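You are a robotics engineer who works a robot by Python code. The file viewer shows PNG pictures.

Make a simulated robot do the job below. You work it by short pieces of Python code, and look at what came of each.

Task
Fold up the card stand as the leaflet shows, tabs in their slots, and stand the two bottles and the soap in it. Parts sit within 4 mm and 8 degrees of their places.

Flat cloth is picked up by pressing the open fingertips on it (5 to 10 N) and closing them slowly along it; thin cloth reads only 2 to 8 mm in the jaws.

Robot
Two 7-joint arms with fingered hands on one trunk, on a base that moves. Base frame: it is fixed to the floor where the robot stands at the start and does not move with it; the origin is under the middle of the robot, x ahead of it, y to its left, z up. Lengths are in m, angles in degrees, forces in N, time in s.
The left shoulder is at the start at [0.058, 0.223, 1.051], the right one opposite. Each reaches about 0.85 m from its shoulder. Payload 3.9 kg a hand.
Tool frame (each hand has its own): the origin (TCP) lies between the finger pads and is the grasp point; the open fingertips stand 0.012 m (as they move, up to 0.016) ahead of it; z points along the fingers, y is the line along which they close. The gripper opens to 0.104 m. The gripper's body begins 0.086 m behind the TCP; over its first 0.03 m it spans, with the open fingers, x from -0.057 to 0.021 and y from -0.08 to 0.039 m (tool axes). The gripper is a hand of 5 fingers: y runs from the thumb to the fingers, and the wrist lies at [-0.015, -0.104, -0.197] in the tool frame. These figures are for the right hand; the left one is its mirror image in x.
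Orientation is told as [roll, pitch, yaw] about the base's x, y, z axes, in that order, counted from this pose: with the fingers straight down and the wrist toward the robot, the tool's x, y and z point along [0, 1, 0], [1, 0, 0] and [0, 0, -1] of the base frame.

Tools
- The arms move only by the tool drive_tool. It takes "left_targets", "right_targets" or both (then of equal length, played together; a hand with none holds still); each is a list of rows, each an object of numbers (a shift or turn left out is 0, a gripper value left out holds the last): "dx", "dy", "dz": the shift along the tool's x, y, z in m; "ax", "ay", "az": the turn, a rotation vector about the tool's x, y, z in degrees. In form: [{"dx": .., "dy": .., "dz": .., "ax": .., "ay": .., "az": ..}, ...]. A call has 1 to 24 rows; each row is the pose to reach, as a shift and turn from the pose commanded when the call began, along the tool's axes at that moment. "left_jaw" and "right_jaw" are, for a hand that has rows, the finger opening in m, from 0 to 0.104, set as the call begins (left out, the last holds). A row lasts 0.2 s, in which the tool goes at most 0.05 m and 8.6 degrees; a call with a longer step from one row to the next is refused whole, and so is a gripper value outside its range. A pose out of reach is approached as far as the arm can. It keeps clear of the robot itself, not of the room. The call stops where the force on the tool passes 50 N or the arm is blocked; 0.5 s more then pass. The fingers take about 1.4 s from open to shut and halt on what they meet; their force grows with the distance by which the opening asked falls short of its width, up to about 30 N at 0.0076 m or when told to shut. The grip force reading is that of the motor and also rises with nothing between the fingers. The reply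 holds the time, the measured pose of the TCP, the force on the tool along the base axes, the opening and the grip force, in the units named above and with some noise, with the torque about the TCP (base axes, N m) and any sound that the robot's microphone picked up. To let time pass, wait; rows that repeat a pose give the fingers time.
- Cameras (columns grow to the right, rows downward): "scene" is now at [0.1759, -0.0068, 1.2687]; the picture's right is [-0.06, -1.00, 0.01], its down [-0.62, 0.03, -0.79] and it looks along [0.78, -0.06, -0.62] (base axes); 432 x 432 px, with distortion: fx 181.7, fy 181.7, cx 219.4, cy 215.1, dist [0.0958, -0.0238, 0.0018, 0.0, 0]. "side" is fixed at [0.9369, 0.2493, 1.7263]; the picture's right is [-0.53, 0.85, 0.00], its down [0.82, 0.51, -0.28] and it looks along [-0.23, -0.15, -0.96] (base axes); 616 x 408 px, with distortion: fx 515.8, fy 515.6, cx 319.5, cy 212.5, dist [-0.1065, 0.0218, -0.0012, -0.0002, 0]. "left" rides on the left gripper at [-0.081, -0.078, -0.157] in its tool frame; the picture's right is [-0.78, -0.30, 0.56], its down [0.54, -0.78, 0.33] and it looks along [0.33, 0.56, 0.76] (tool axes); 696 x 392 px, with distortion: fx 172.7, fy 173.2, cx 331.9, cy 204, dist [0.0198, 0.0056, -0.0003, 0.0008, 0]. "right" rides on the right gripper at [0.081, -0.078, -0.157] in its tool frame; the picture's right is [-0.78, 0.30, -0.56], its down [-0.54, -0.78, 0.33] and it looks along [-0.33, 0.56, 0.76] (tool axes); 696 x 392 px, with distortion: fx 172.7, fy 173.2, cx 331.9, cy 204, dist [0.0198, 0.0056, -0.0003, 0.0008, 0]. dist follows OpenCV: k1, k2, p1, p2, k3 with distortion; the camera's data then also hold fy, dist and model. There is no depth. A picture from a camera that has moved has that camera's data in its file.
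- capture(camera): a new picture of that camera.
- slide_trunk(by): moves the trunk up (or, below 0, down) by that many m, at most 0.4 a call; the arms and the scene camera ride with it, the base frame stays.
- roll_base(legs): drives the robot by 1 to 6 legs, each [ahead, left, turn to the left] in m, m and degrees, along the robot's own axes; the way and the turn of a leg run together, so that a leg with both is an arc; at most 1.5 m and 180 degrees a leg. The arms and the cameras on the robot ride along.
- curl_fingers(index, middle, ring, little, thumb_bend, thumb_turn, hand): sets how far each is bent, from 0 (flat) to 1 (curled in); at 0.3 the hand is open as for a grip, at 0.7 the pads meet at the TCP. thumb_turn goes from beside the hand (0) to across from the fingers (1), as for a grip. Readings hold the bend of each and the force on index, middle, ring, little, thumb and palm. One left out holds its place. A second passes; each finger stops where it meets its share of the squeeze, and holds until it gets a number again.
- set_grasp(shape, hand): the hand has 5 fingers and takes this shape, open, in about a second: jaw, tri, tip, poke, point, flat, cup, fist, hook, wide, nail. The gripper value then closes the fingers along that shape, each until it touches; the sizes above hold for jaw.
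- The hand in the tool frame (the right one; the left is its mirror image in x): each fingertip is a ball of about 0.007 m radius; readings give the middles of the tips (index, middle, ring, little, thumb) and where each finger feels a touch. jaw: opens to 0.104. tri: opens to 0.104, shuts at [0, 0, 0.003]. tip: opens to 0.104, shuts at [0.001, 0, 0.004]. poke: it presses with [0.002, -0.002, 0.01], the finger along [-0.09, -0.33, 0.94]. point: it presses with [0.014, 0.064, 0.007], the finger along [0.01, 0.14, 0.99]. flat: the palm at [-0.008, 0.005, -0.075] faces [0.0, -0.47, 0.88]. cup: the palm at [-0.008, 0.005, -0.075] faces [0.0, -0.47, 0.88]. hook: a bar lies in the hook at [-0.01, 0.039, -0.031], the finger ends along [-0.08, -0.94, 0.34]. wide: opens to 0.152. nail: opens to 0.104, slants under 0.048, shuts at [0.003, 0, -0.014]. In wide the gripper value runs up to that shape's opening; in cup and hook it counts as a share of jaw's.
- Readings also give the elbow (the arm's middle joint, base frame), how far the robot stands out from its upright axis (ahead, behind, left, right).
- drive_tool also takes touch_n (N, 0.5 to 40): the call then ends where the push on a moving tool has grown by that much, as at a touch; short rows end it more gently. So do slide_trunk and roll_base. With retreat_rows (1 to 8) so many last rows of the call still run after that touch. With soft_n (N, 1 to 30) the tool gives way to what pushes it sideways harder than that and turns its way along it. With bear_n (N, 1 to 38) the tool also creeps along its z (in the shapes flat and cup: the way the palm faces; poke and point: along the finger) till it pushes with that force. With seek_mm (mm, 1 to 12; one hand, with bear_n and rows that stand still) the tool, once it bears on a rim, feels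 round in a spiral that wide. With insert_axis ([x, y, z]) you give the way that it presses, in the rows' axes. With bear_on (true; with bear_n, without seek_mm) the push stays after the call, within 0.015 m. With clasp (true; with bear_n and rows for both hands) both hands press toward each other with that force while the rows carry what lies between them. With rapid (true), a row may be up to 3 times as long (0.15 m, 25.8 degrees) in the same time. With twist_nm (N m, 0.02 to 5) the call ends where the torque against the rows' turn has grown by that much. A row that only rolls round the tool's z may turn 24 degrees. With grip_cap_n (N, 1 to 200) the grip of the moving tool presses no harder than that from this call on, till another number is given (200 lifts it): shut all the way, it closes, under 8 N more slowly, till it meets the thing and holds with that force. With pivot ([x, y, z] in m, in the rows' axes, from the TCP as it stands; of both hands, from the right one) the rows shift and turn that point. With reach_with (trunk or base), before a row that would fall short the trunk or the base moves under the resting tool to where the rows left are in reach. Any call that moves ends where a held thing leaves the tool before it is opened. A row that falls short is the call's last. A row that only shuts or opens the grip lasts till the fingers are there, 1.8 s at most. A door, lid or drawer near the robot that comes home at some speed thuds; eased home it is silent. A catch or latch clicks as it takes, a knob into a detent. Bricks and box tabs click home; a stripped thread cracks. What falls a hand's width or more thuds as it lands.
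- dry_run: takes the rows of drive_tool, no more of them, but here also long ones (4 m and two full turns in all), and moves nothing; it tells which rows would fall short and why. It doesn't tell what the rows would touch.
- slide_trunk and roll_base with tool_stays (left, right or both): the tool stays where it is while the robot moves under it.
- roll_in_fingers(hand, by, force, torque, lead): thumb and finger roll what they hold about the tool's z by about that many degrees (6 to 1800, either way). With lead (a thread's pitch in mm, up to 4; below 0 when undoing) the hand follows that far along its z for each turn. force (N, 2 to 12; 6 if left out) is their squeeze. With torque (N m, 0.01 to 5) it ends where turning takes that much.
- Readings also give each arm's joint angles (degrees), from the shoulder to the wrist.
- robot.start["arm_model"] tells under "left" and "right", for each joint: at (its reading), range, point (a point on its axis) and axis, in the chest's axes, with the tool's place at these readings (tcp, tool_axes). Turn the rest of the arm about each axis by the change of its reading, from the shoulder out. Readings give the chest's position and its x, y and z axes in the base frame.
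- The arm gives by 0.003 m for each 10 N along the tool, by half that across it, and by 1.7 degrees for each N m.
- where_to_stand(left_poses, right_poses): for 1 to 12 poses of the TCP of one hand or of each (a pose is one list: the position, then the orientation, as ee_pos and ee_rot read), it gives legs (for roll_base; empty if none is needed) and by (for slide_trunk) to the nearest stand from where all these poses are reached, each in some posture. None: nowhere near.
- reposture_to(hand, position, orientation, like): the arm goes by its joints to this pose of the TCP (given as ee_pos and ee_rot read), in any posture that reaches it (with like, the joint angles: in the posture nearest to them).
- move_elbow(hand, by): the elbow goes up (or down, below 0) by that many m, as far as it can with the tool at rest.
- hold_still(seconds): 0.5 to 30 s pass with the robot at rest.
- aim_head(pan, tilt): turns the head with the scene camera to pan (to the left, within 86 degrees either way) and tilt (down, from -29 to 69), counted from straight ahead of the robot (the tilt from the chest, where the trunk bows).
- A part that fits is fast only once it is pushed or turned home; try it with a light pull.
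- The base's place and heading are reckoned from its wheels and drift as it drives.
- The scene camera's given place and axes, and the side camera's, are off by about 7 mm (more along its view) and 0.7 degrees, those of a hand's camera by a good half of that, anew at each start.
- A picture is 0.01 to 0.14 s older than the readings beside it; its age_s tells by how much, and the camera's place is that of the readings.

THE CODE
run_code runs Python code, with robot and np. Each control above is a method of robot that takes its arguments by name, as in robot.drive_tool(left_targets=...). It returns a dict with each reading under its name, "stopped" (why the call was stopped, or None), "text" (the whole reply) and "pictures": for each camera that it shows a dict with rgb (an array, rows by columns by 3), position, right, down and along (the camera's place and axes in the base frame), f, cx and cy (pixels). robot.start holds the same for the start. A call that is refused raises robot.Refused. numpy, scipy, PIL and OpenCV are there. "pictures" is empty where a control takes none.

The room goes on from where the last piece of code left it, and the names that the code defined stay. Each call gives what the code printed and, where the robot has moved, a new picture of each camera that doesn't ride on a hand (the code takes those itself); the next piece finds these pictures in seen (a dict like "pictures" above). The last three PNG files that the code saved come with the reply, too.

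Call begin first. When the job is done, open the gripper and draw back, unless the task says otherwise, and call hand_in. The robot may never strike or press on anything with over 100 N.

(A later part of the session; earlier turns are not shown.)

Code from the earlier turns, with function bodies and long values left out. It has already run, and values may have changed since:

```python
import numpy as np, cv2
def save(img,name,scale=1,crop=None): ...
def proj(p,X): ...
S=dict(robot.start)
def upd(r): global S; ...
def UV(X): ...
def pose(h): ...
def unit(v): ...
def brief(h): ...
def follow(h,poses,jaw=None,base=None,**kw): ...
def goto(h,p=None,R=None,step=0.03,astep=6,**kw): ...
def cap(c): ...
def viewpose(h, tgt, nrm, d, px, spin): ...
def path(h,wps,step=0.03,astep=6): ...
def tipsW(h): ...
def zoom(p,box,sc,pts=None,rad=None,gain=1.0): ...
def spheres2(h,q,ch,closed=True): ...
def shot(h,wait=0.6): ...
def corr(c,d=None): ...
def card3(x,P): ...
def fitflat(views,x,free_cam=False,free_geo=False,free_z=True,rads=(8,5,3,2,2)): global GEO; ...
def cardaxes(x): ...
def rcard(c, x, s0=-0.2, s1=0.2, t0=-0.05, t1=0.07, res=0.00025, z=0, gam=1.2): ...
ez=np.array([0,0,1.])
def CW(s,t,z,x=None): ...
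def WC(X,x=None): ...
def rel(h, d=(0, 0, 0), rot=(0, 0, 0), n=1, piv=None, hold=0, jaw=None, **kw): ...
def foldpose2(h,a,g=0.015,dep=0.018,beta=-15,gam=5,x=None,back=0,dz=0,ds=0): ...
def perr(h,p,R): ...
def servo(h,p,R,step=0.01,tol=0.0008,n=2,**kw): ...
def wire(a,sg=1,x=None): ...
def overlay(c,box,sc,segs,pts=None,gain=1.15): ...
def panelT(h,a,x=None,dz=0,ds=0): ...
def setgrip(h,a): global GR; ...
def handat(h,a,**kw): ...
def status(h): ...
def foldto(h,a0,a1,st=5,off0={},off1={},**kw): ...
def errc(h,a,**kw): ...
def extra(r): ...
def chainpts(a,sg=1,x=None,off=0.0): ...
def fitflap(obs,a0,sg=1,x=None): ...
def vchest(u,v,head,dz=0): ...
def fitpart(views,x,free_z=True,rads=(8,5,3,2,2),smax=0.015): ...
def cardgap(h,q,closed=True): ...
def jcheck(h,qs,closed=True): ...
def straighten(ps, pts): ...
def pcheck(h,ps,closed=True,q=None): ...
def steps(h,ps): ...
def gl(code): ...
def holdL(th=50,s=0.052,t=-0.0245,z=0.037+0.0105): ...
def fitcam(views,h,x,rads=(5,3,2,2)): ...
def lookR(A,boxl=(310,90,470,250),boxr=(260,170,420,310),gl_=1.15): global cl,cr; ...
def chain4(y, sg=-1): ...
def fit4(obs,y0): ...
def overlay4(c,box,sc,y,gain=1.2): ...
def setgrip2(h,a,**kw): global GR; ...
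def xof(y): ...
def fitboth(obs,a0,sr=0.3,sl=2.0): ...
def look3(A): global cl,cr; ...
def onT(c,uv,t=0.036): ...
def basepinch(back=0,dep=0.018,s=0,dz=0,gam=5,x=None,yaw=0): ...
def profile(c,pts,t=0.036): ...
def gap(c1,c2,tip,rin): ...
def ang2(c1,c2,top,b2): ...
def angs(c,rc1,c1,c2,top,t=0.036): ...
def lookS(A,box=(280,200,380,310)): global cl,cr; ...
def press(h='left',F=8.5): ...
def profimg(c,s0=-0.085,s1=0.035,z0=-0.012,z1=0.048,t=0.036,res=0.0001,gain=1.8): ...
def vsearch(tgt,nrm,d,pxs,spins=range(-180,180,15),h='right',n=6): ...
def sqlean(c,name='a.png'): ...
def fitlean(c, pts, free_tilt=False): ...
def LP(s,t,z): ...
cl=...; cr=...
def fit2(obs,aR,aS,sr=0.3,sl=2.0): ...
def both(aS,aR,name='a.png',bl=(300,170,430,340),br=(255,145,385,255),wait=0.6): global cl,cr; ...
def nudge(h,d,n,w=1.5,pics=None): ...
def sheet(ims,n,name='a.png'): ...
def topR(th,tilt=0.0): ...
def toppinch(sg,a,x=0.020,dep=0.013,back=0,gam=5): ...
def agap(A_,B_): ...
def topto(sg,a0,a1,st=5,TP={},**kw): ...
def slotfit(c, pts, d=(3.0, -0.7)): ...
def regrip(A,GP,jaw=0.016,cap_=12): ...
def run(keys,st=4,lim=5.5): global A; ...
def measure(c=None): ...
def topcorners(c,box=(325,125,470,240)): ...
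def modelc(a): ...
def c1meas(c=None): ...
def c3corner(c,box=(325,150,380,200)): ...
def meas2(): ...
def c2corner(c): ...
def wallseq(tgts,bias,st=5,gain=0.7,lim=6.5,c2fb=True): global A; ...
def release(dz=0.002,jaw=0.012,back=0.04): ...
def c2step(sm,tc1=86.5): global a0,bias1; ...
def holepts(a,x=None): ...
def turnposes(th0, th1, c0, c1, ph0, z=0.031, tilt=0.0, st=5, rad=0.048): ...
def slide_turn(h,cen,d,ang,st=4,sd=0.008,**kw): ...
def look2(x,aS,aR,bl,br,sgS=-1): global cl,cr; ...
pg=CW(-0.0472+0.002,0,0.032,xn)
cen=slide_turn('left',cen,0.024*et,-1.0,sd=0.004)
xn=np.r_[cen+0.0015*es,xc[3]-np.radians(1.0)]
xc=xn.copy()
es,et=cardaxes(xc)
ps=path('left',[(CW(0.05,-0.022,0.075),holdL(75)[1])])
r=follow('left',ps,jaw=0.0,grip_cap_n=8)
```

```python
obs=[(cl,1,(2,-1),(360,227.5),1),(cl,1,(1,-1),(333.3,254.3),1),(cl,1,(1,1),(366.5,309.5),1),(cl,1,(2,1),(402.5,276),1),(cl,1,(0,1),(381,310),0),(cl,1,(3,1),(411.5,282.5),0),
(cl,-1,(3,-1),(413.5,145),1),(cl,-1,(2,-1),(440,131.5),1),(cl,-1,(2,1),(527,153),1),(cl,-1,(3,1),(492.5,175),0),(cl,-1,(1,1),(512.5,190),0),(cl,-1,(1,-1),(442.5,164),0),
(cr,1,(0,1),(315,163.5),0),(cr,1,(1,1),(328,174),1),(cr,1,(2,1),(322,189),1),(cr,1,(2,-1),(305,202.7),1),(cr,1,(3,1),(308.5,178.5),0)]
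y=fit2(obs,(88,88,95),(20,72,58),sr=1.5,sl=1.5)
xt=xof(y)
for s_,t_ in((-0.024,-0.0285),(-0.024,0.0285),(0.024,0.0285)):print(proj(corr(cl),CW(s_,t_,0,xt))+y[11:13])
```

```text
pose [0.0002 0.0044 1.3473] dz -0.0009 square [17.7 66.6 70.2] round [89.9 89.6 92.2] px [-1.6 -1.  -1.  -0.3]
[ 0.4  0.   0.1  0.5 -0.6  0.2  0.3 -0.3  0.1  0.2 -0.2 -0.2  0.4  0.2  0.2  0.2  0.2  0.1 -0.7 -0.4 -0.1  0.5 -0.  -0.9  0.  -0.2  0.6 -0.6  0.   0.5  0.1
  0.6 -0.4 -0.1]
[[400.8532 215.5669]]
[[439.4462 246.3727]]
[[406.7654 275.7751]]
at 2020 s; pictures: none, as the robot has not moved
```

```python
xc=xof(y);es,et=cardaxes(xc);print(UV(xc[:3]),np.degrees(xc[3]))
def cardgap(h,q,closed=True):
    C,r=spheres2(h,q,None,closed);c=np.array([WC(p_) for p_ in C])
    def bx(lo,hi):
        a=np.maximum(np.array(lo)-c,c-np.array(hi));return np.where((a<0).all(1),a.max(1),np.linalg.norm(np.maximum(a,0),axis=1))
    return (bx((-0.112,-.036,-.002),(.073,.036,ZC))-r).min()
ZC=0.075
vsearch(CW(0.03,0.036,0.008),unit(et+0.12*ez),0.2,[(230,200),(250,130),(420,150),(400,100),(230,280),(300,100)],n=8)
```

```text
[-0.3659  0.3261  0.76  ] 325.225116585968
(15, (230, 280), 15, [0.658, 0.611, 0.894, 0.088, 0.051], np.float64(0.02), np.float64(0.032), [23.0, -3.0, -42.0, 113.0, -157.0, 43.0, 89.0], [0.096, 0.06, 0.086])
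(56, (230, 280), 75, [0.607, 0.551, 0.853, 0.048, 0.141], np.float64(0.051), np.float64(0.08), [98.0, -9.0, -121.0, 102.0, -161.0, 60.0, 151.0], [0.128, 0.072, -0.008])
(65, (300, 100), 75, [0.651, 0.596, 0.99, 0.081, 0.062], np.float64(0.023), np.float64(0.036), [24.0, -0.0, -49.0, 116.0, -50.0, -66.0, -25.0], [-0.084, 0.085, 0.08])
(68, (250, 130), 60, [0.677, 0.622, 1.008, 0.094, 0.135], np.float64(0.03), np.float64(0.047), [31.0, 16.0, -58.0, 119.0, -47.0, -62.0, 17.0], [-0.084, 0.081, 0.069])
(70, (230, 280), 90, [0.588, 0.532, 0.869, 0.052, 0.145], np.float64(0.052), np.float64(0.093), [84.0, -7.0, -113.0, 98.0, -161.0, 71.0, 124.0], [0.119, 0.074, -0.032])
(72, (300, 100), 60, [0.67, 0.614, 1.007, 0.058, 0.134], np.float64(0.024), np.float64(0.06), [38.0, 14.0, -61.0, 117.0, -37.0, -80.0, 3.0], [-0.097, 0.089, 0.049])
(80, (250, 130), 45, [0.683, 0.628, 1.007, 0.07, 0.136], np.float64(0.029), np.float64(0.085), [27.0, 17.0, -54.0, 118.0, -46.0, -59.0, 31.0], [-0.094, 0.085, 0.038])
(81, (300, 100), 45, [0.683, 0.627, 1.007, 0.034, 0.143], np.float64(0.027), np.float64(0.093), [36.0, 17.0, -60.0, 117.0, -31.0, -77.0, 17.0], [-0.101, 0.093, 0.015])
at 2020 s; pictures: none, as the robot has not moved
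```

```python
pR0,RR0=pose('right')
pv,Rv=viewpose('right',CW(0.03,0.036,0.008),unit(et+0.08*ez),0.215,(232,275),15)
print(WC(pv))
ps=path('right',[(CW(-0.05,0.14,0.06),None),(pv+0.04*et,Rv),(pv,Rv)]);Q=pcheck('right',ps)
```

```text
[0.075  0.0761 0.0983]
right 10 err 0.0002 marg 12.7 clear [0.633 0.584 0.916 0.097 0.039] card 0.033 arm 0.023 q [  15.   -4.  -37.  117. -149.   35.   85.]
at 2020 s; pictures: none, as the robot has not moved
```

```python
ps=path('right',[(CW(-0.05,0.14,0.06),None),(pv+0.04*et,Rv),(pv+0.015*et,Rv)]);Q=pcheck('right',ps)
r=follow('right',ps);extra(r);cr=shot('right',1.0);brief('right')
save(profimg(cr,s0=-0.03,s1=0.09,gain=1.8),'b.png')
uv=proj(corr(cr),CW(0.03,0.036,0.012))[0].astype(int);print(uv)
save(zoom(cr,(uv[0]-55,uv[1]-45,uv[0]+55,uv[1]+45),10,gain=1.8),'c.png')
```

```text
right 9 err 0.0002 marg 12.7 clear [0.633 0.584 0.916 0.107 0.039] card 0.047 arm 0.031 q [  13.   -3.  -37.  119. -150.   36.   85.]
[]
right t 2023.9 UV [-0.2736  0.2523  0.857 ] rot [-79.2, -17.0, -39.1] F [-0.5, -0.2, -0.3] w 0.0134 ff 0.0 [0.0, 0.0, 0.0, 0.1, 0.0, 0.1] q [13.6, -1.6, -37.4, 119.7, -149.7, 35.3, 86.1] elb [0.1749 0.4397 0.7248] stop None
[235 273]
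at 2024 s; pictures: scene, side, b.png, c.png
```

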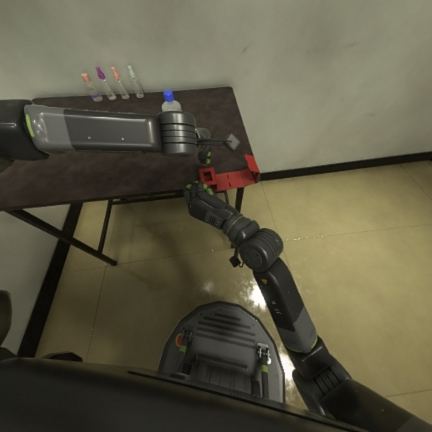

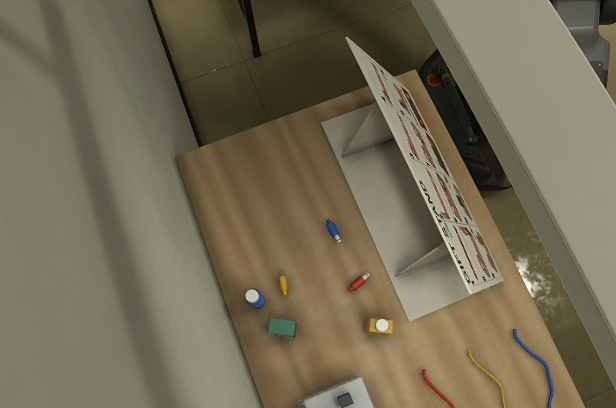

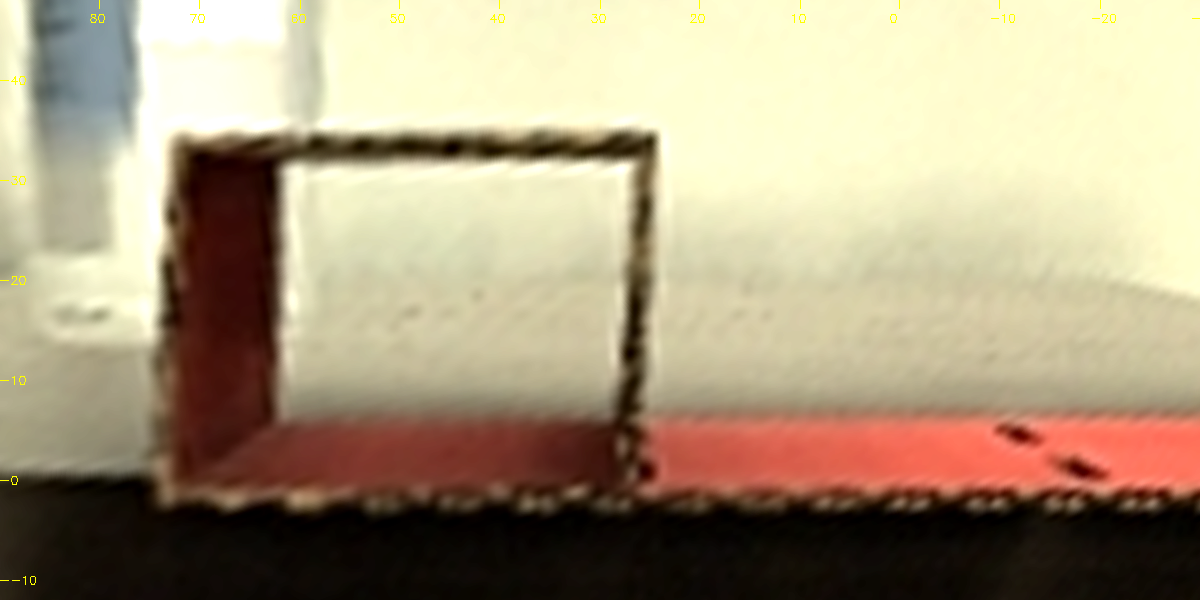

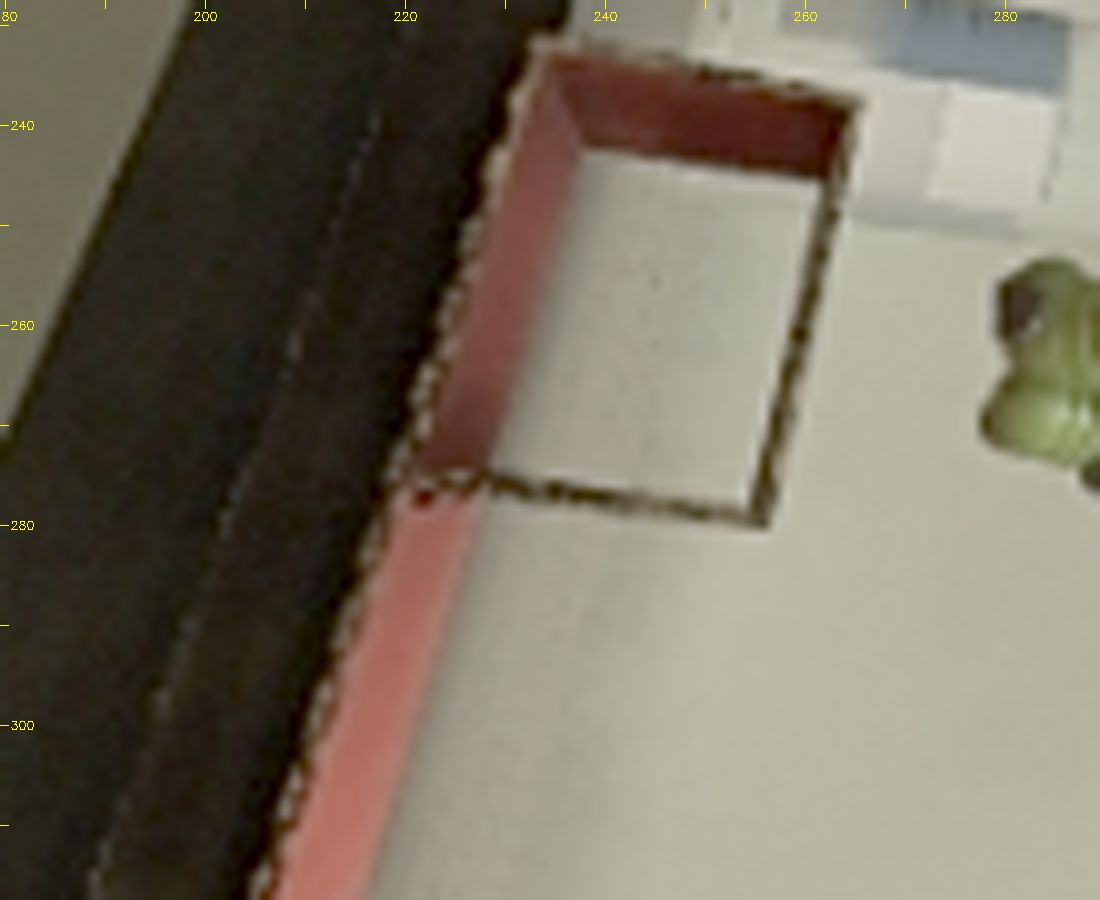

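```python
ph,Rh=holdL(75,0.051,-0.0225,0.052)
servo('left',ph,Rh,step=0.005);print(WC(tipsW('left'))[[0,1,4]].round(4))
r=rel('left',-0.009*ez,n=6,touch_n=3);brief('left')
press('left',F=9);print(WC(tipsW('left'))[[0,1,4]].round(4));extra(S)
cr=shot('right',1.0)
save(profimg(cr,s0=-0.03,s1=0.09,z1=0.06,gain=1.8),'b.png')
cl=cap('left');cl['hand']='left';save(overlay(cl,np.array([320,90,560,300]),5,wire((17.7,66.6,70.2),-1)+wire((92,87,92),1),gain=1.3),'a.png')
```

```text
servo left [0.0001 0.2789]
[[ 0.0424 -0.0227  0.0473]
 [ 0.0586 -0.027   0.0488]
 [ 0.0522 -0.018   0.0498]]
STOP stopped in row 6 (left hand): the force on the tool changed by as much as was asked; the commanded pose now lies on the row's line, as far along as the tool got
left t 2027.8 UV [-0.3895  0.2752  0.8053] rot [-0.1, -8.1, -139.6] F [0.9, -0.2, 1.7] w 0.0001 ff 8.0 [0.0, 0.0, 0.0, 0.0, 0.0, 0.1] q [100.6, 39.6, -102.8, 110.3, 40.1, -72.3, 89.1] elb [-0.2495 -0.0657  1.0487] stop stopped in row 6 (left hand): the force on the tool changed by as much as was asked; the commanded pose now lies on the row's line, as far along as the tool got
press left [-0.2 -0.8  9.2] [ 0.0501 -0.0241  0.0448]
[[ 0.0413 -0.0245  0.0409]
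 [ 0.0589 -0.0278  0.0423]
 [ 0.0513 -0.0197  0.0426]]
[]
at 2034 s; pictures: scene, side, b.png, a.png
```

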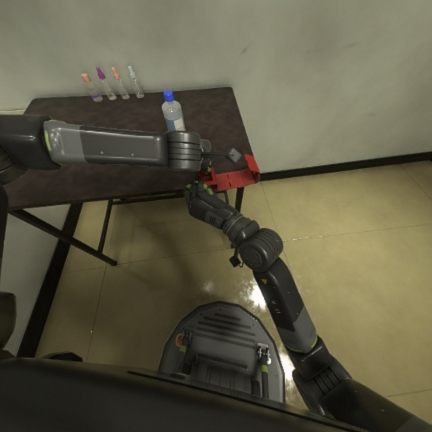

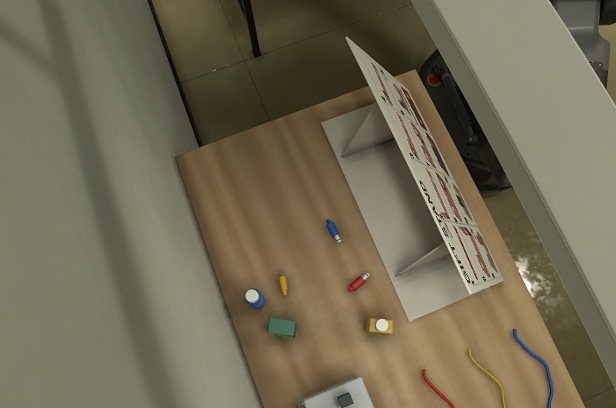

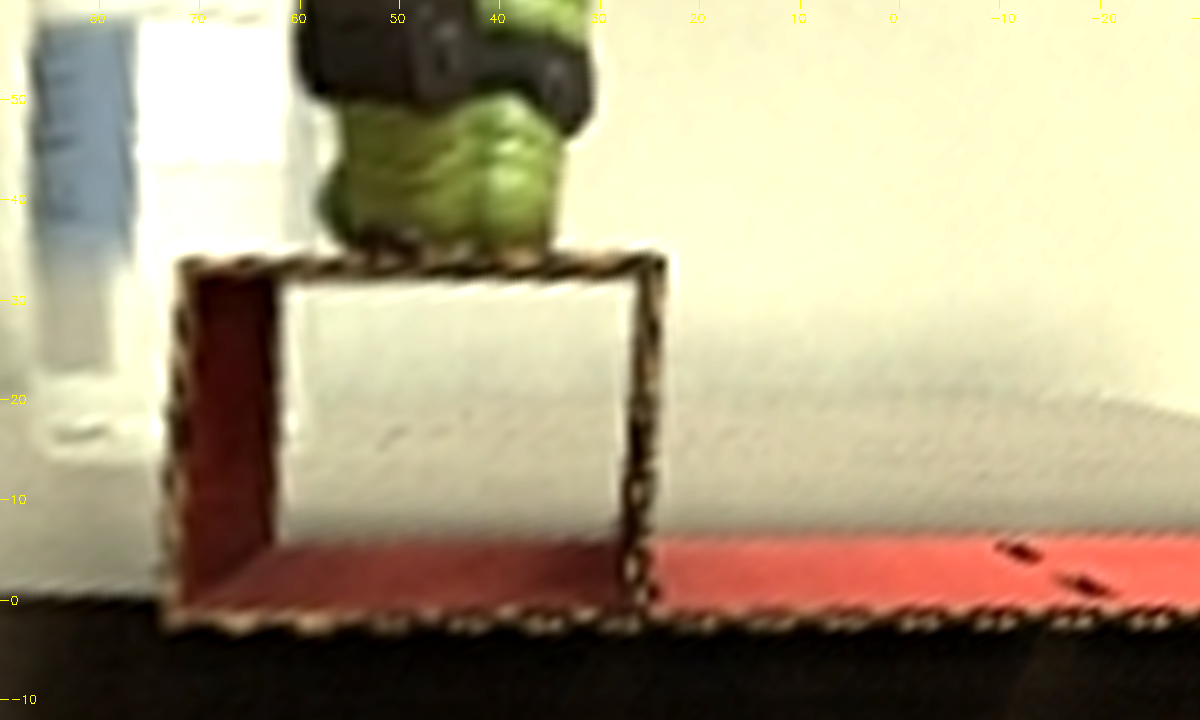

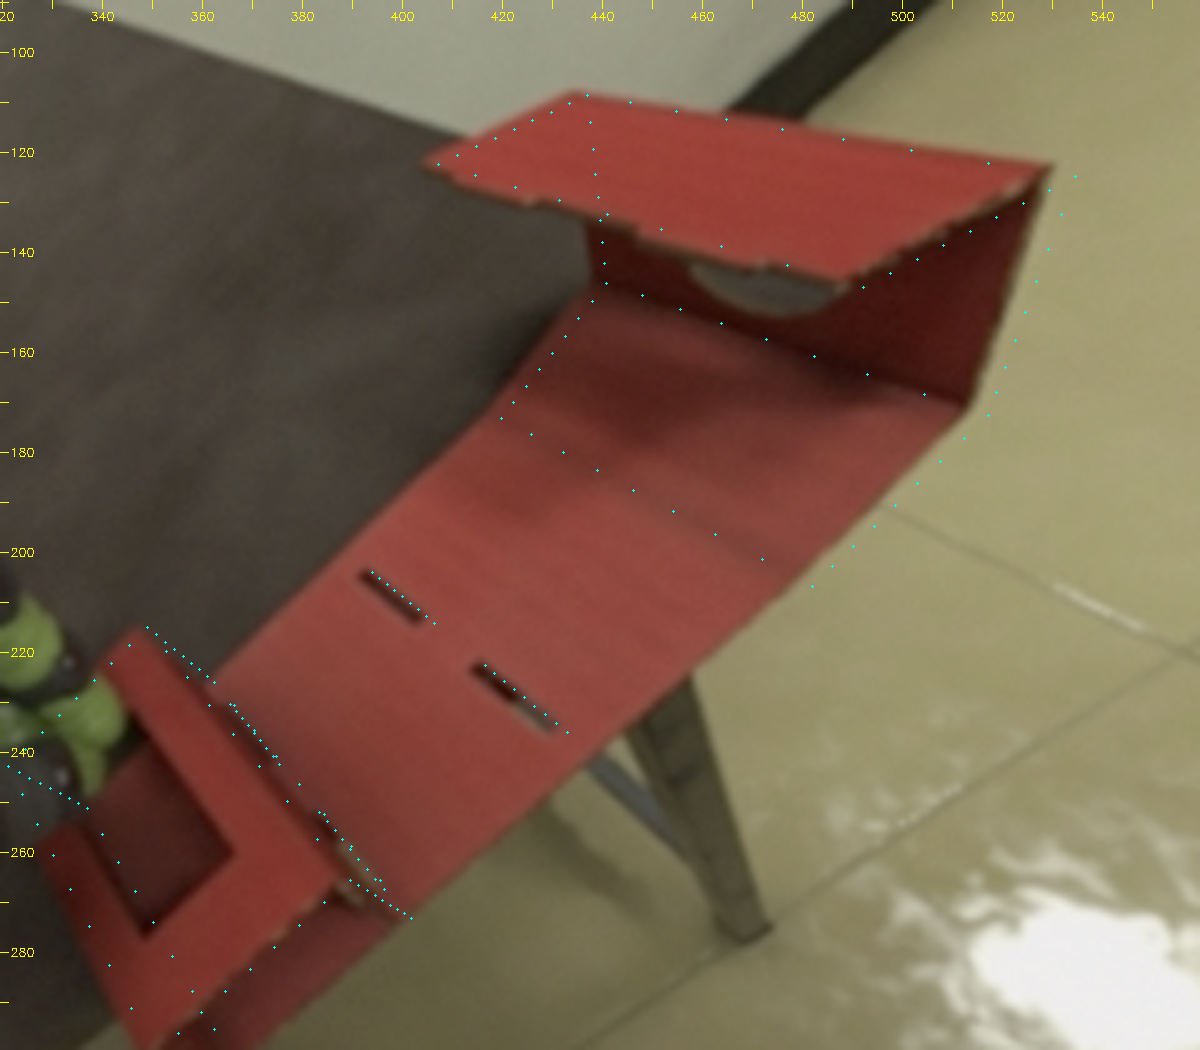

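```python
uv=proj(corr(cr),CW(-0.02,0.036,0.03))[0].astype(int);print(uv)
save(overlay(cr,np.array([165,225,295,392]),7,wire((17.7,66.6,70.2),-1)+wire((92,87,92),1),gain=1.6),'c.png')
save(zoom(cl,(320,200,420,320),8,gain=1.5),'b.png')
```

```text
[239 329]
at 2034 s; pictures: c.png, b.png
```

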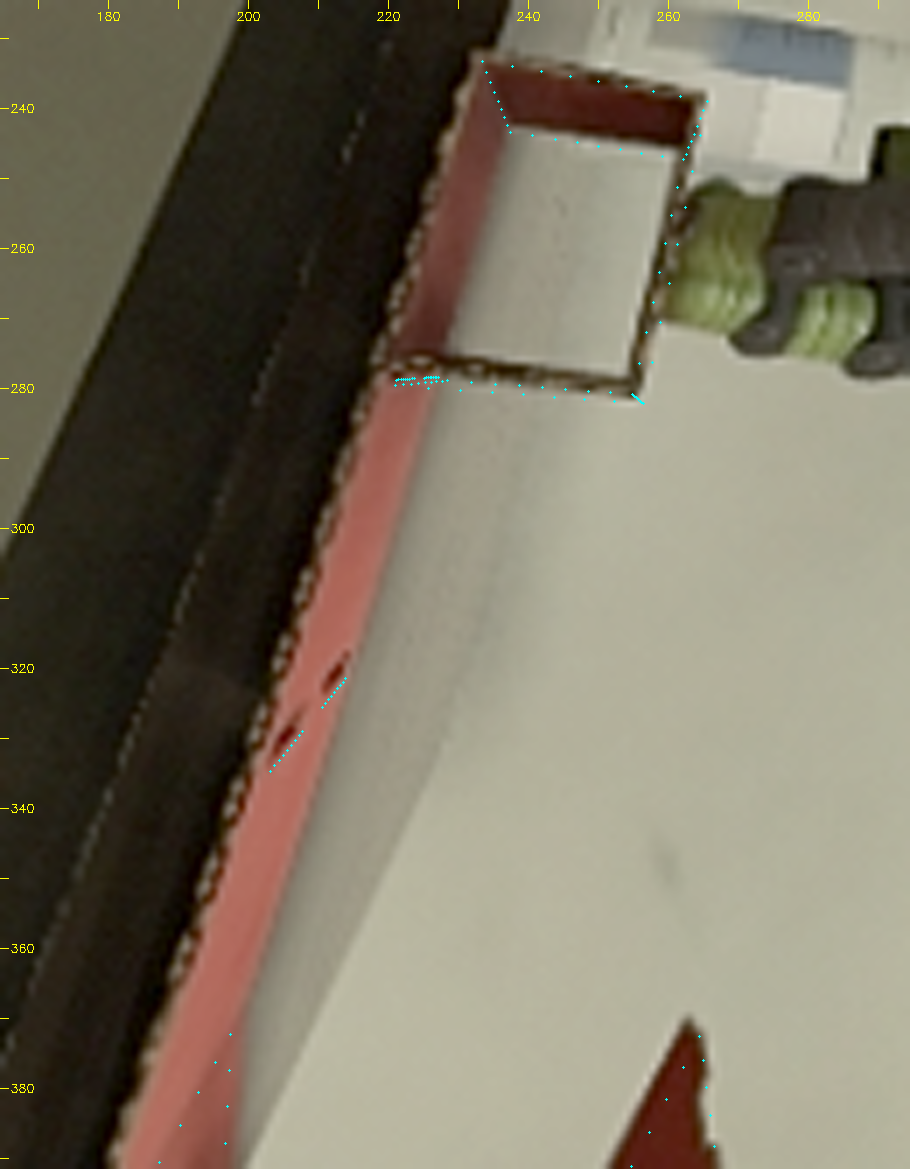

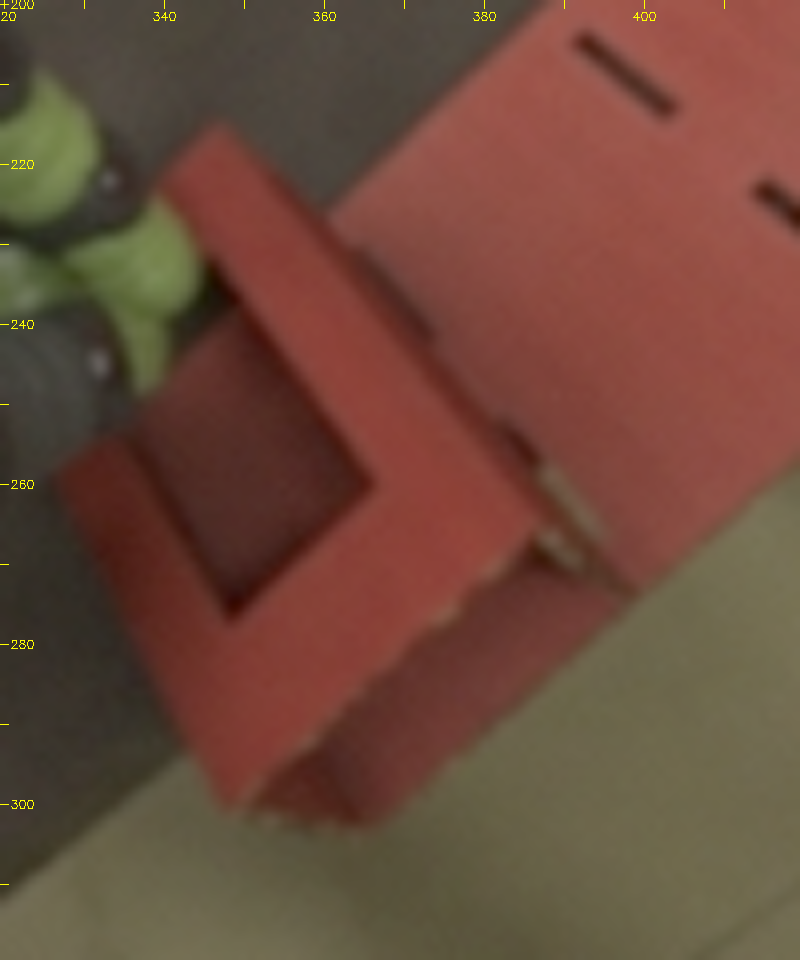

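```python
A=(17.7,66.6,70.2);GP1=dict(beta=0,g=0.016,dep=0.016)
pw,Rw=foldpose2('right',A,back=0.045,**GP1);print(WC(pw))
Rm=foldpose2('right',(90,90,45),**GP1)[1]
ps=path('right',[(pose('right')[0]+0.04*et,None),(CW(-0.05,0.14,0.06),RR0),(CW(-0.08,0.11,0.065),Rm),(pw+0.02*et,Rw),(pw,Rw)]);Q=pcheck('right',ps);print(Q[::4].round())
```

```text
[-0.0962  0.068   0.0643]
right 28 err 0.0002 marg 12.6 clear [0.637 0.591 0.918 0.038 0.046] card 0.02 arm 0.014 q [ 38.  20. -73.  89. -98. -77. 146.]
[[  11.   -0.  -38.  123. -150.   35.   86.]
 [  16.   25.  -39.  125. -132.   23.   77.]
 [  48.   50.  -77.  117. -113.  -18.   80.]
 [  50.   46.  -84.  108. -119.  -40.  103.]
 [  47.   40.  -83.  100. -117.  -56.  117.]
 [  42.   33.  -80.   95. -111.  -67.  129.]
 [  38.   26.  -76.   92. -104.  -75.  140.]]
at 2034 s; pictures: none, as the robot has not moved
```

```python
B_=spheres2('left',S['left_joint angles'],None)
for q_ in Q[::2]:print(agap(spheres2('right',q_,None),B_))
```

```text
(np.float64(0.014), np.int64(8), np.int64(27), [0.099, 0.154, 0.144], np.float64(0.014), [0.104, 0.119, 0.209], np.float64(0.045))
(np.float64(0.04), np.int64(8), np.int64(27), [0.076, 0.178, 0.134], np.float64(0.014), [0.104, 0.119, 0.209], np.float64(0.045))
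(np.float64(0.08), np.int64(8), np.int64(27), [0.029, 0.185, 0.112], np.float64(0.014), [0.104, 0.119, 0.209], np.float64(0.045))
(np.float64(0.101), np.int64(8), np.int64(14), [-0.019, 0.193, 0.09], np.float64(0.014), [-0.006, 0.105, 0.198], np.float64(0.025))
(np.float64(0.093), np.int64(8), np.int64(14), [-0.033, 0.185, 0.097], np.float64(0.014), [-0.006, 0.105, 0.198], np.float64(0.025))
(np.float64(0.089), np.int64(8), np.int64(14), [-0.048, 0.178, 0.102], np.float64(0.014), [-0.006, 0.105, 0.198], np.float64(0.025))
(np.float64(0.088), np.int64(8), np.int64(14), [-0.064, 0.17, 0.106], np.float64(0.014), [-0.006, 0.105, 0.198], np.float64(0.025))
(np.float64(0.091), np.int64(7), np.int64(14), [-0.052, 0.143, 0.082], np.float64(0.014), [-0.006, 0.105, 0.198], np.float64(0.025))
(np.float64(0.088), np.int64(7), np.int64(14), [-0.058, 0.139, 0.087], np.float64(0.014), [-0.006, 0.105, 0.198], np.float64(0.025))
(np.float64(0.087), np.int64(7), np.int64(14), [-0.066, 0.136, 0.092], np.float64(0.014), [-0.006, 0.105, 0.198], np.float64(0.025))
(np.float64(0.088), np.int64(7), np.int64(14), [-0.075, 0.132, 0.095], np.float64(0.014), [-0.006, 0.105, 0.198], np.float64(0.025))
(np.float64(0.091), np.int64(7), np.int64(14), [-0.084, 0.128, 0.097], np.float64(0.014), [-0.006, 0.105, 0.198], np.float64(0.025))
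(np.float64(0.096), np.int64(7), np.int64(14), [-0.093, 0.125, 0.098], np.float64(0.014), [-0.006, 0.105, 0.198], np.float64(0.025))
(np.float64(0.102), np.int64(7), np.int64(14), [-0.103, 0.121, 0.097], np.float64(0.014), [-0.006, 0.105, 0.198], np.float64(0.025))
at 2034 s; pictures: none, as the robot has not moved
```

```python
ps=path('right',[(pose('right')[0]+0.025*et-0.03*es-0.02*ez,None),(CW(-0.05,0.14,0.06),RR0),(CW(-0.08,0.11,0.065),Rm),(pw+0.02*et,Rw),(pw,Rw)]);Q=pcheck('right',ps)
r=follow('right',ps,jaw=0.016);extra(r);servo('right',pw,Rw);brief('right')
both(A,(92,87,92),bl=(340,95,540,280),br=(255,190,385,340))
save(zoom(cr,(255,195,385,345),7,gain=1.9),'c.png')
save(zoom(cl,(395,95,545,245),7,gain=1.3),'b.png')
```

```text
right 27 err 0.0002 marg 17.7 clear [0.655 0.61  0.933 0.038 0.069] card 0.02 arm 0.023 q [ 38.  20. -73.  89. -98. -77. 146.]
[]
servo right [0.0012 0.2033]
right t 2044.2 UV [-0.3001  0.423   0.8252] rot [100.7, -64.0, 133.3] F [0.3, 0.0, -0.1] w 0.0152 ff 0.0 [0.1, 0.0, 0.0, 0.0, 0.0, 0.0] q [37.5, 20.0, -72.5, 88.7, -99.3, -76.7, 146.1] elb [0.1079 0.5869 0.775 ] stop None
t 2044.8 FL [-0.07  0.34  9.27] FR [0.54 0.08 0.2 ] R tcp [-0.0958  0.0672  0.0652] []
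at 2045 s; pictures: scene, side, a.png, c.png, b.png
```

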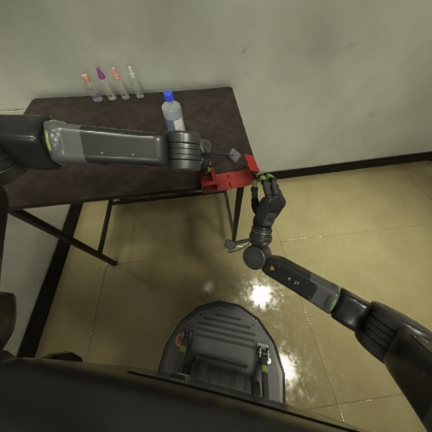

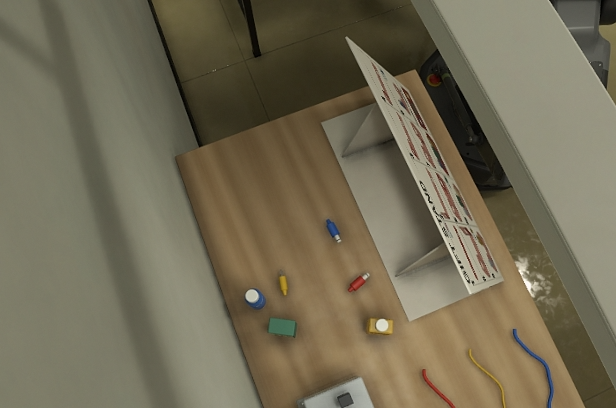

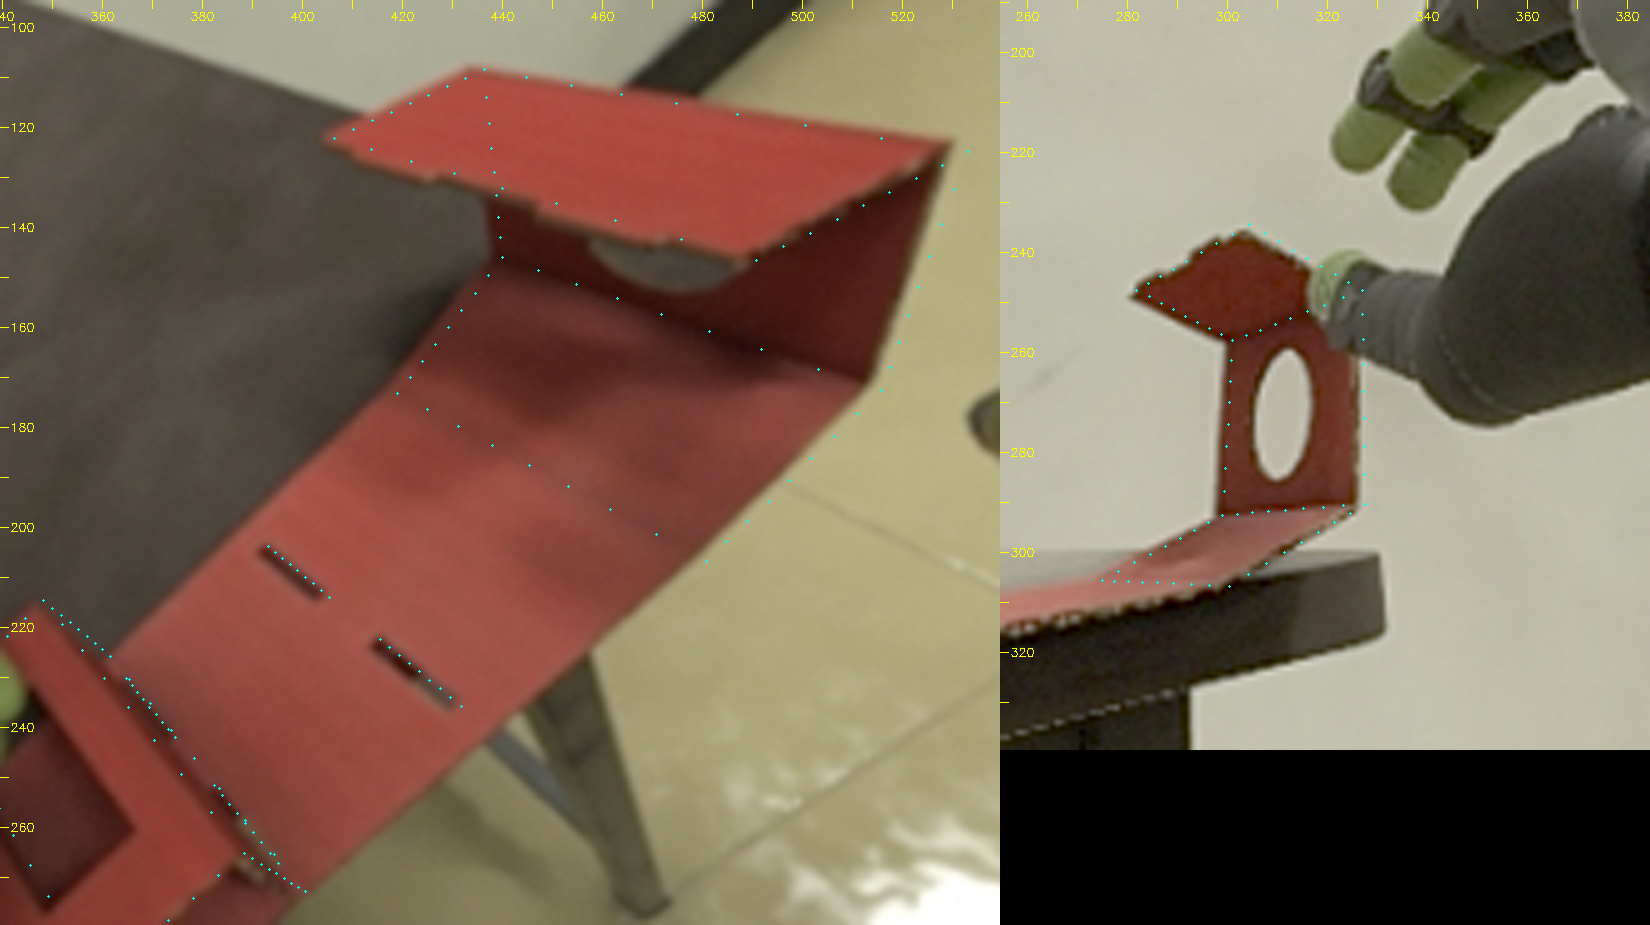

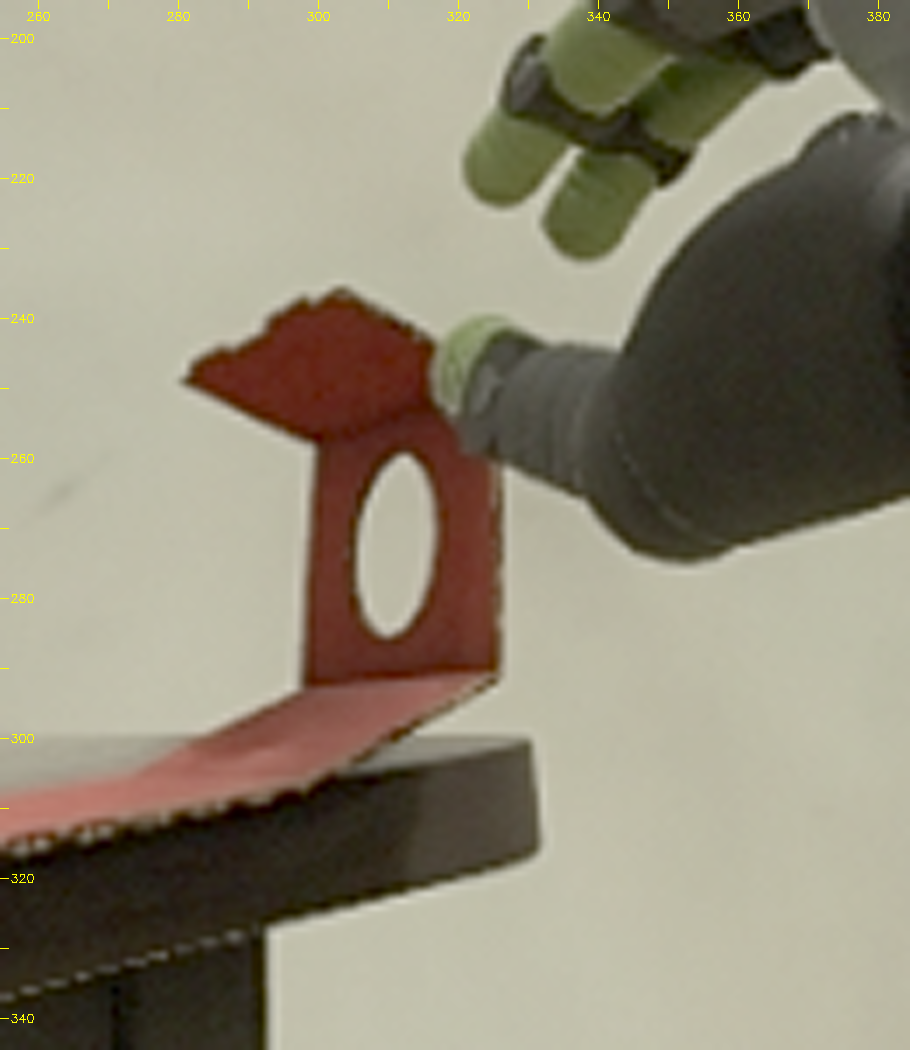

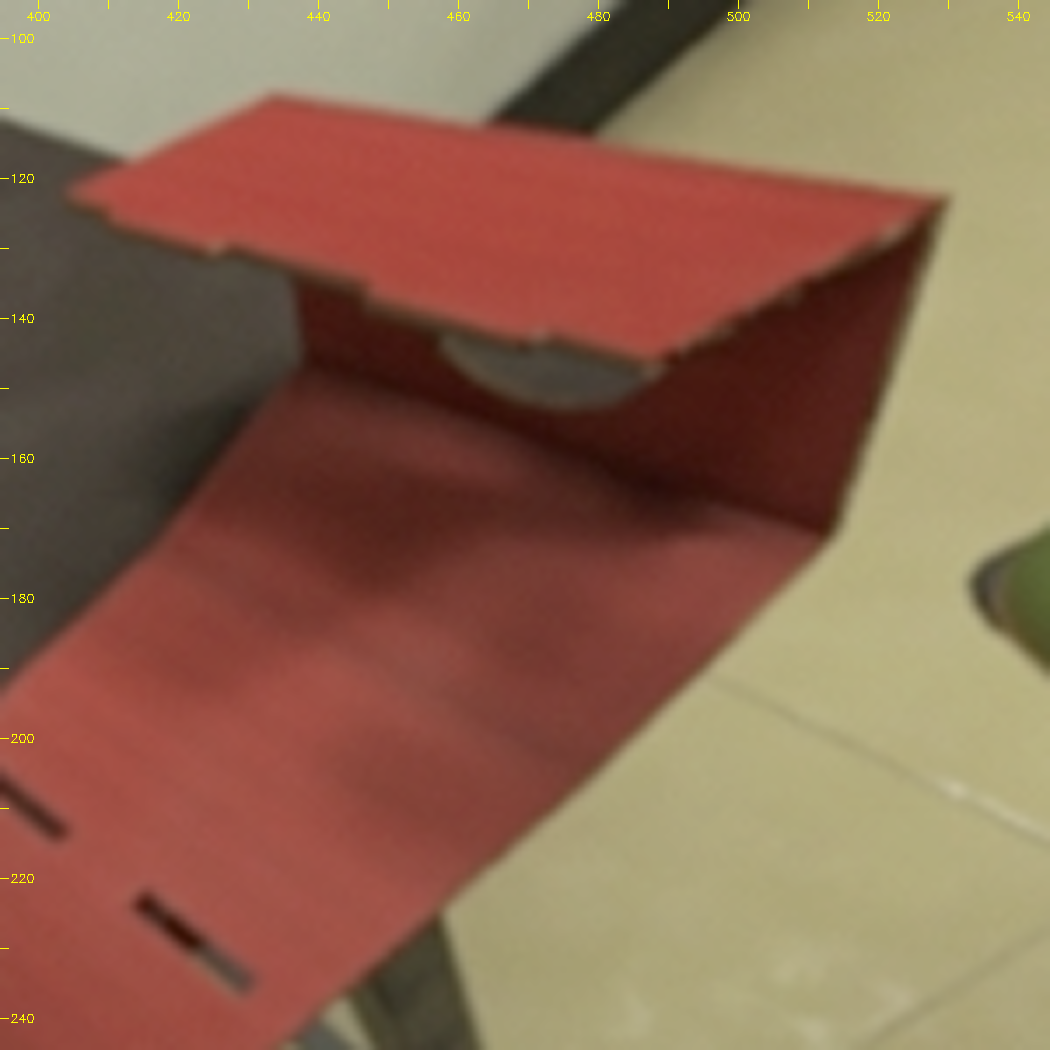

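```python
obs=[(cl,1,(2,-1),(347,214.7),1),(cl,1,(1,1),(347.5,301),1),(cl,1,(2,1),(386,264.5),1),(cl,1,(0,1),(366,303),0),(cl,1,(3,1),(399,273.5),0),
(cl,-1,(3,-1),(404,122),0),(cl,-1,(2,-1),(433.5,107.8),1),(cl,-1,(2,1),(530.3,122.5),1),(cl,-1,(3,1),(488,147),0),(cl,-1,(1,1),(513.3,171.5),0),(cl,-1,(1,-1),(438,147.5),0),
(cr,-1,(3,-1),(280.3,249),0),(cr,-1,(3,1),(303.3,235.7),0),(cr,-1,(2,-1),(300,257.7),0),(cr,-1,(1,-1),(298,292.7),0),(cr,-1,(1,1),(325.7,291.3),0),(cr,-1,(0,1),(299,307.5),0)]
y=fit2(obs,(92,87,92),A,sr=0.5,sl=1.5)
xt=xof(y)
for s_,t_ in((-0.024,-0.0285),(-0.024,0.0285),(0.024,0.0285)):print(proj(corr(cl),CW(s_,t_,0,xt))+y[11:13])
```

```text
pose [ 0.0004 -0.001   0.5894] dz -0.0006 square [18.2 66.1 70.5] round [89.9 88.  93.4] px [-0.2  0.2  0.   0.1]
[-0.4 -0.2 -0.5  0.4  0.9 -0.1  0.1  0.3 -0.2 -0.3  0.4  1.   1.1 -0.1  0.   0.2 -0.6 -0.5 -0.6  0.5 -0.  -1.2  0.2 -0.7  0.1 -0.3 -0.3  0.6 -0.4  0.4  0.5
 -0.4  0.4  0.1]
[[392.1025 203.6508]]
[[430.7923 235.1581]]
[[394.7383 266.7573]]
at 2045 s; pictures: none, as the robot has not moved
```

```python
xc=xof(y);es,et=cardaxes(xc);A=tuple(np.round(y[3:6],1));CL0=cl;XC0=xc.copy()
for a in((88,88,90),(80,88,90),(95,80,90),(125,10,0),(86,124,0),(88,60,0)):
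    P=chainpts(a,-1,XC0,0.001);print(a,[proj(corr(CL0),P[k])[0].round(1).tolist() for k in((1,-1),(2,-1),(3,-1),(1,1),(2,1))])
r=goto('right',*foldpose2('right',A,back=0.02,**GP1),step=0.008,jaw=0.014)
servo('right',*foldpose2('right',A,back=0.02,**GP1),step=0.004)
r=goto('right',*foldpose2('right',A,**GP1),step=0.005,touch_n=3.5);print(r['stopped'])
servo('right',*foldpose2('right',A,**GP1),step=0.004)
both(A,(92,87,92),bl=(370,85,560,240),br=(265,190,385,340))
```

```text
(88, 88, 90) [[410.7, 152.3], [375.6, 183.9], [385.8, 200.1], [480.6, 182.9], [429.2, 225.3]]
(80, 88, 90) [[414.5, 149.2], [377.4, 176.8], [384.4, 196.8], [486.1, 178.6], [433.6, 217.1]]
(95, 80, 90) [[407.6, 155.5], [372.6, 186.3], [382.7, 202.6], [475.8, 187.2], [425.0, 228.6]]
(125, 10, 0) [[397.4, 170.8], [361.8, 176.0], [331.4, 180.5], [458.2, 206.6], [415.8, 219.2]]
(86, 124, 0) [[411.4, 150.9], [389.8, 191.0], [377.5, 214.0], [482.0, 181.1], [442.4, 230.3]]
(88, 60, 0) [[410.8, 152.5], [373.0, 166.5], [343.3, 177.6], [480.6, 183.2], [432.3, 206.0]]
servo right [0.0013 0.2636]
None
servo right [0.001  0.4576]
t 2054.0 FL [-0.29 -0.25  8.95] FR [-0.13  0.25  0.07] R tcp [-0.0956  0.0228  0.0653] []
at 2054 s; pictures: scene, side, a.png
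```

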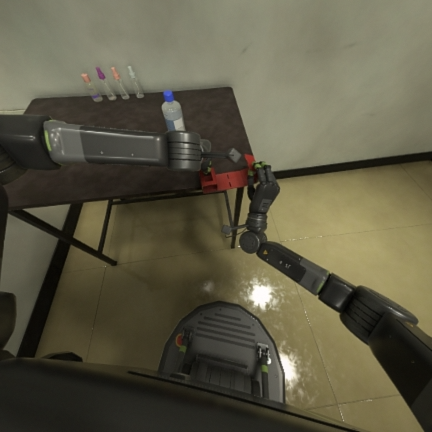

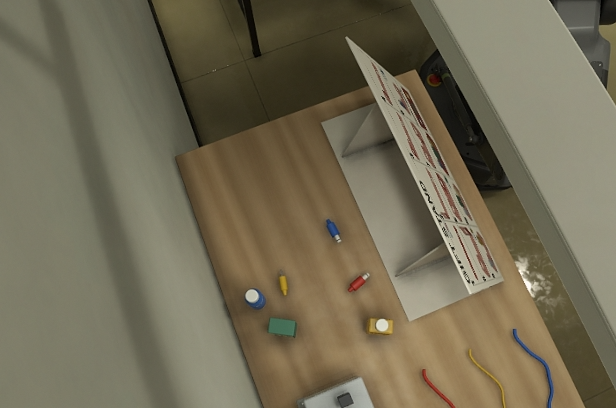

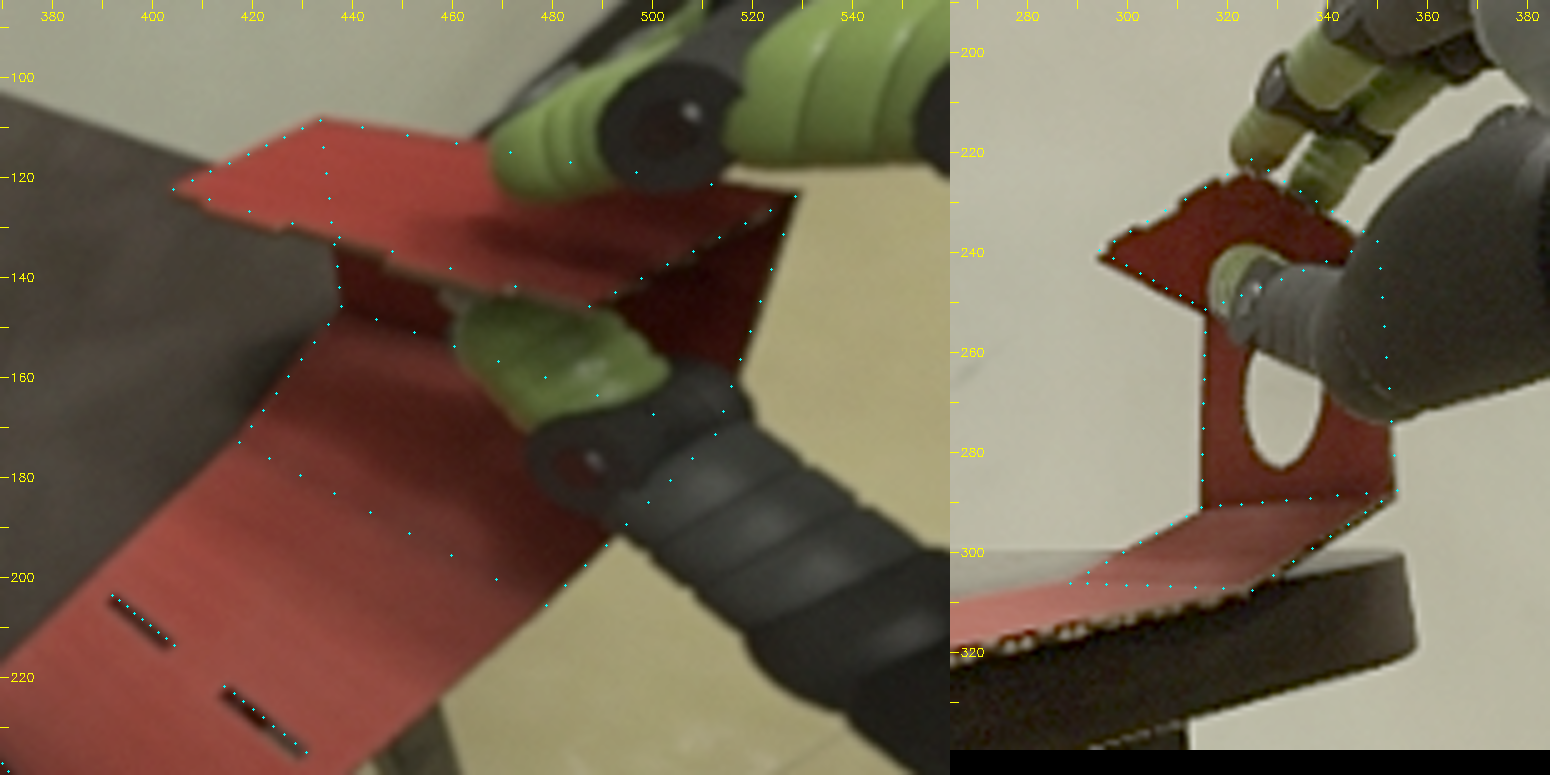

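```python
r=rel('right',(0,0,0),n=1,hold=2,jaw=0.0,grip_cap_n=12);extra(r)
upd(robot.hold_still(seconds=0.5));setgrip('right',A)
run([A,(45,70,42),(68,74,16),(80,74,3)],st=4)
both(A,(92,87,92),bl=(340,95,530,260),br=(255,190,385,340))
```

```text
[]
grip [ 0.0169 -0.0227 -0.0003]
(45, 70, 42) err [ 0.0008 -0.0007 -0.0015] FR [-1.4  0.6 -1.7] FL [ 1.3 -0.8  9.3] [  42.   12.  -72.   79. -100.  -74.  146.] []
(68, 74, 16) err [-0.0002 -0.0003 -0.001 ] FR [-1.6  0.7 -0.8] FL [ 1.3 -0.7  8.7] [  41.    8.  -73.   77. -101.  -75.  144.] []
(80, 74, 3) err [-0.0007  0.0008  0.0019] FR [-2.3  1.  -0.7] FL [ 1.6 -0.7  9.2] [  41.    6.  -74.   75. -102.  -76.  145.] []
t 2064.6 FL [ 1.56 -0.29  8.83] FR [-2.04  1.07 -0.76] R tcp [-0.0204  0.0234  0.064 ] []
at 2065 s; pictures: scene, side, a.png
```

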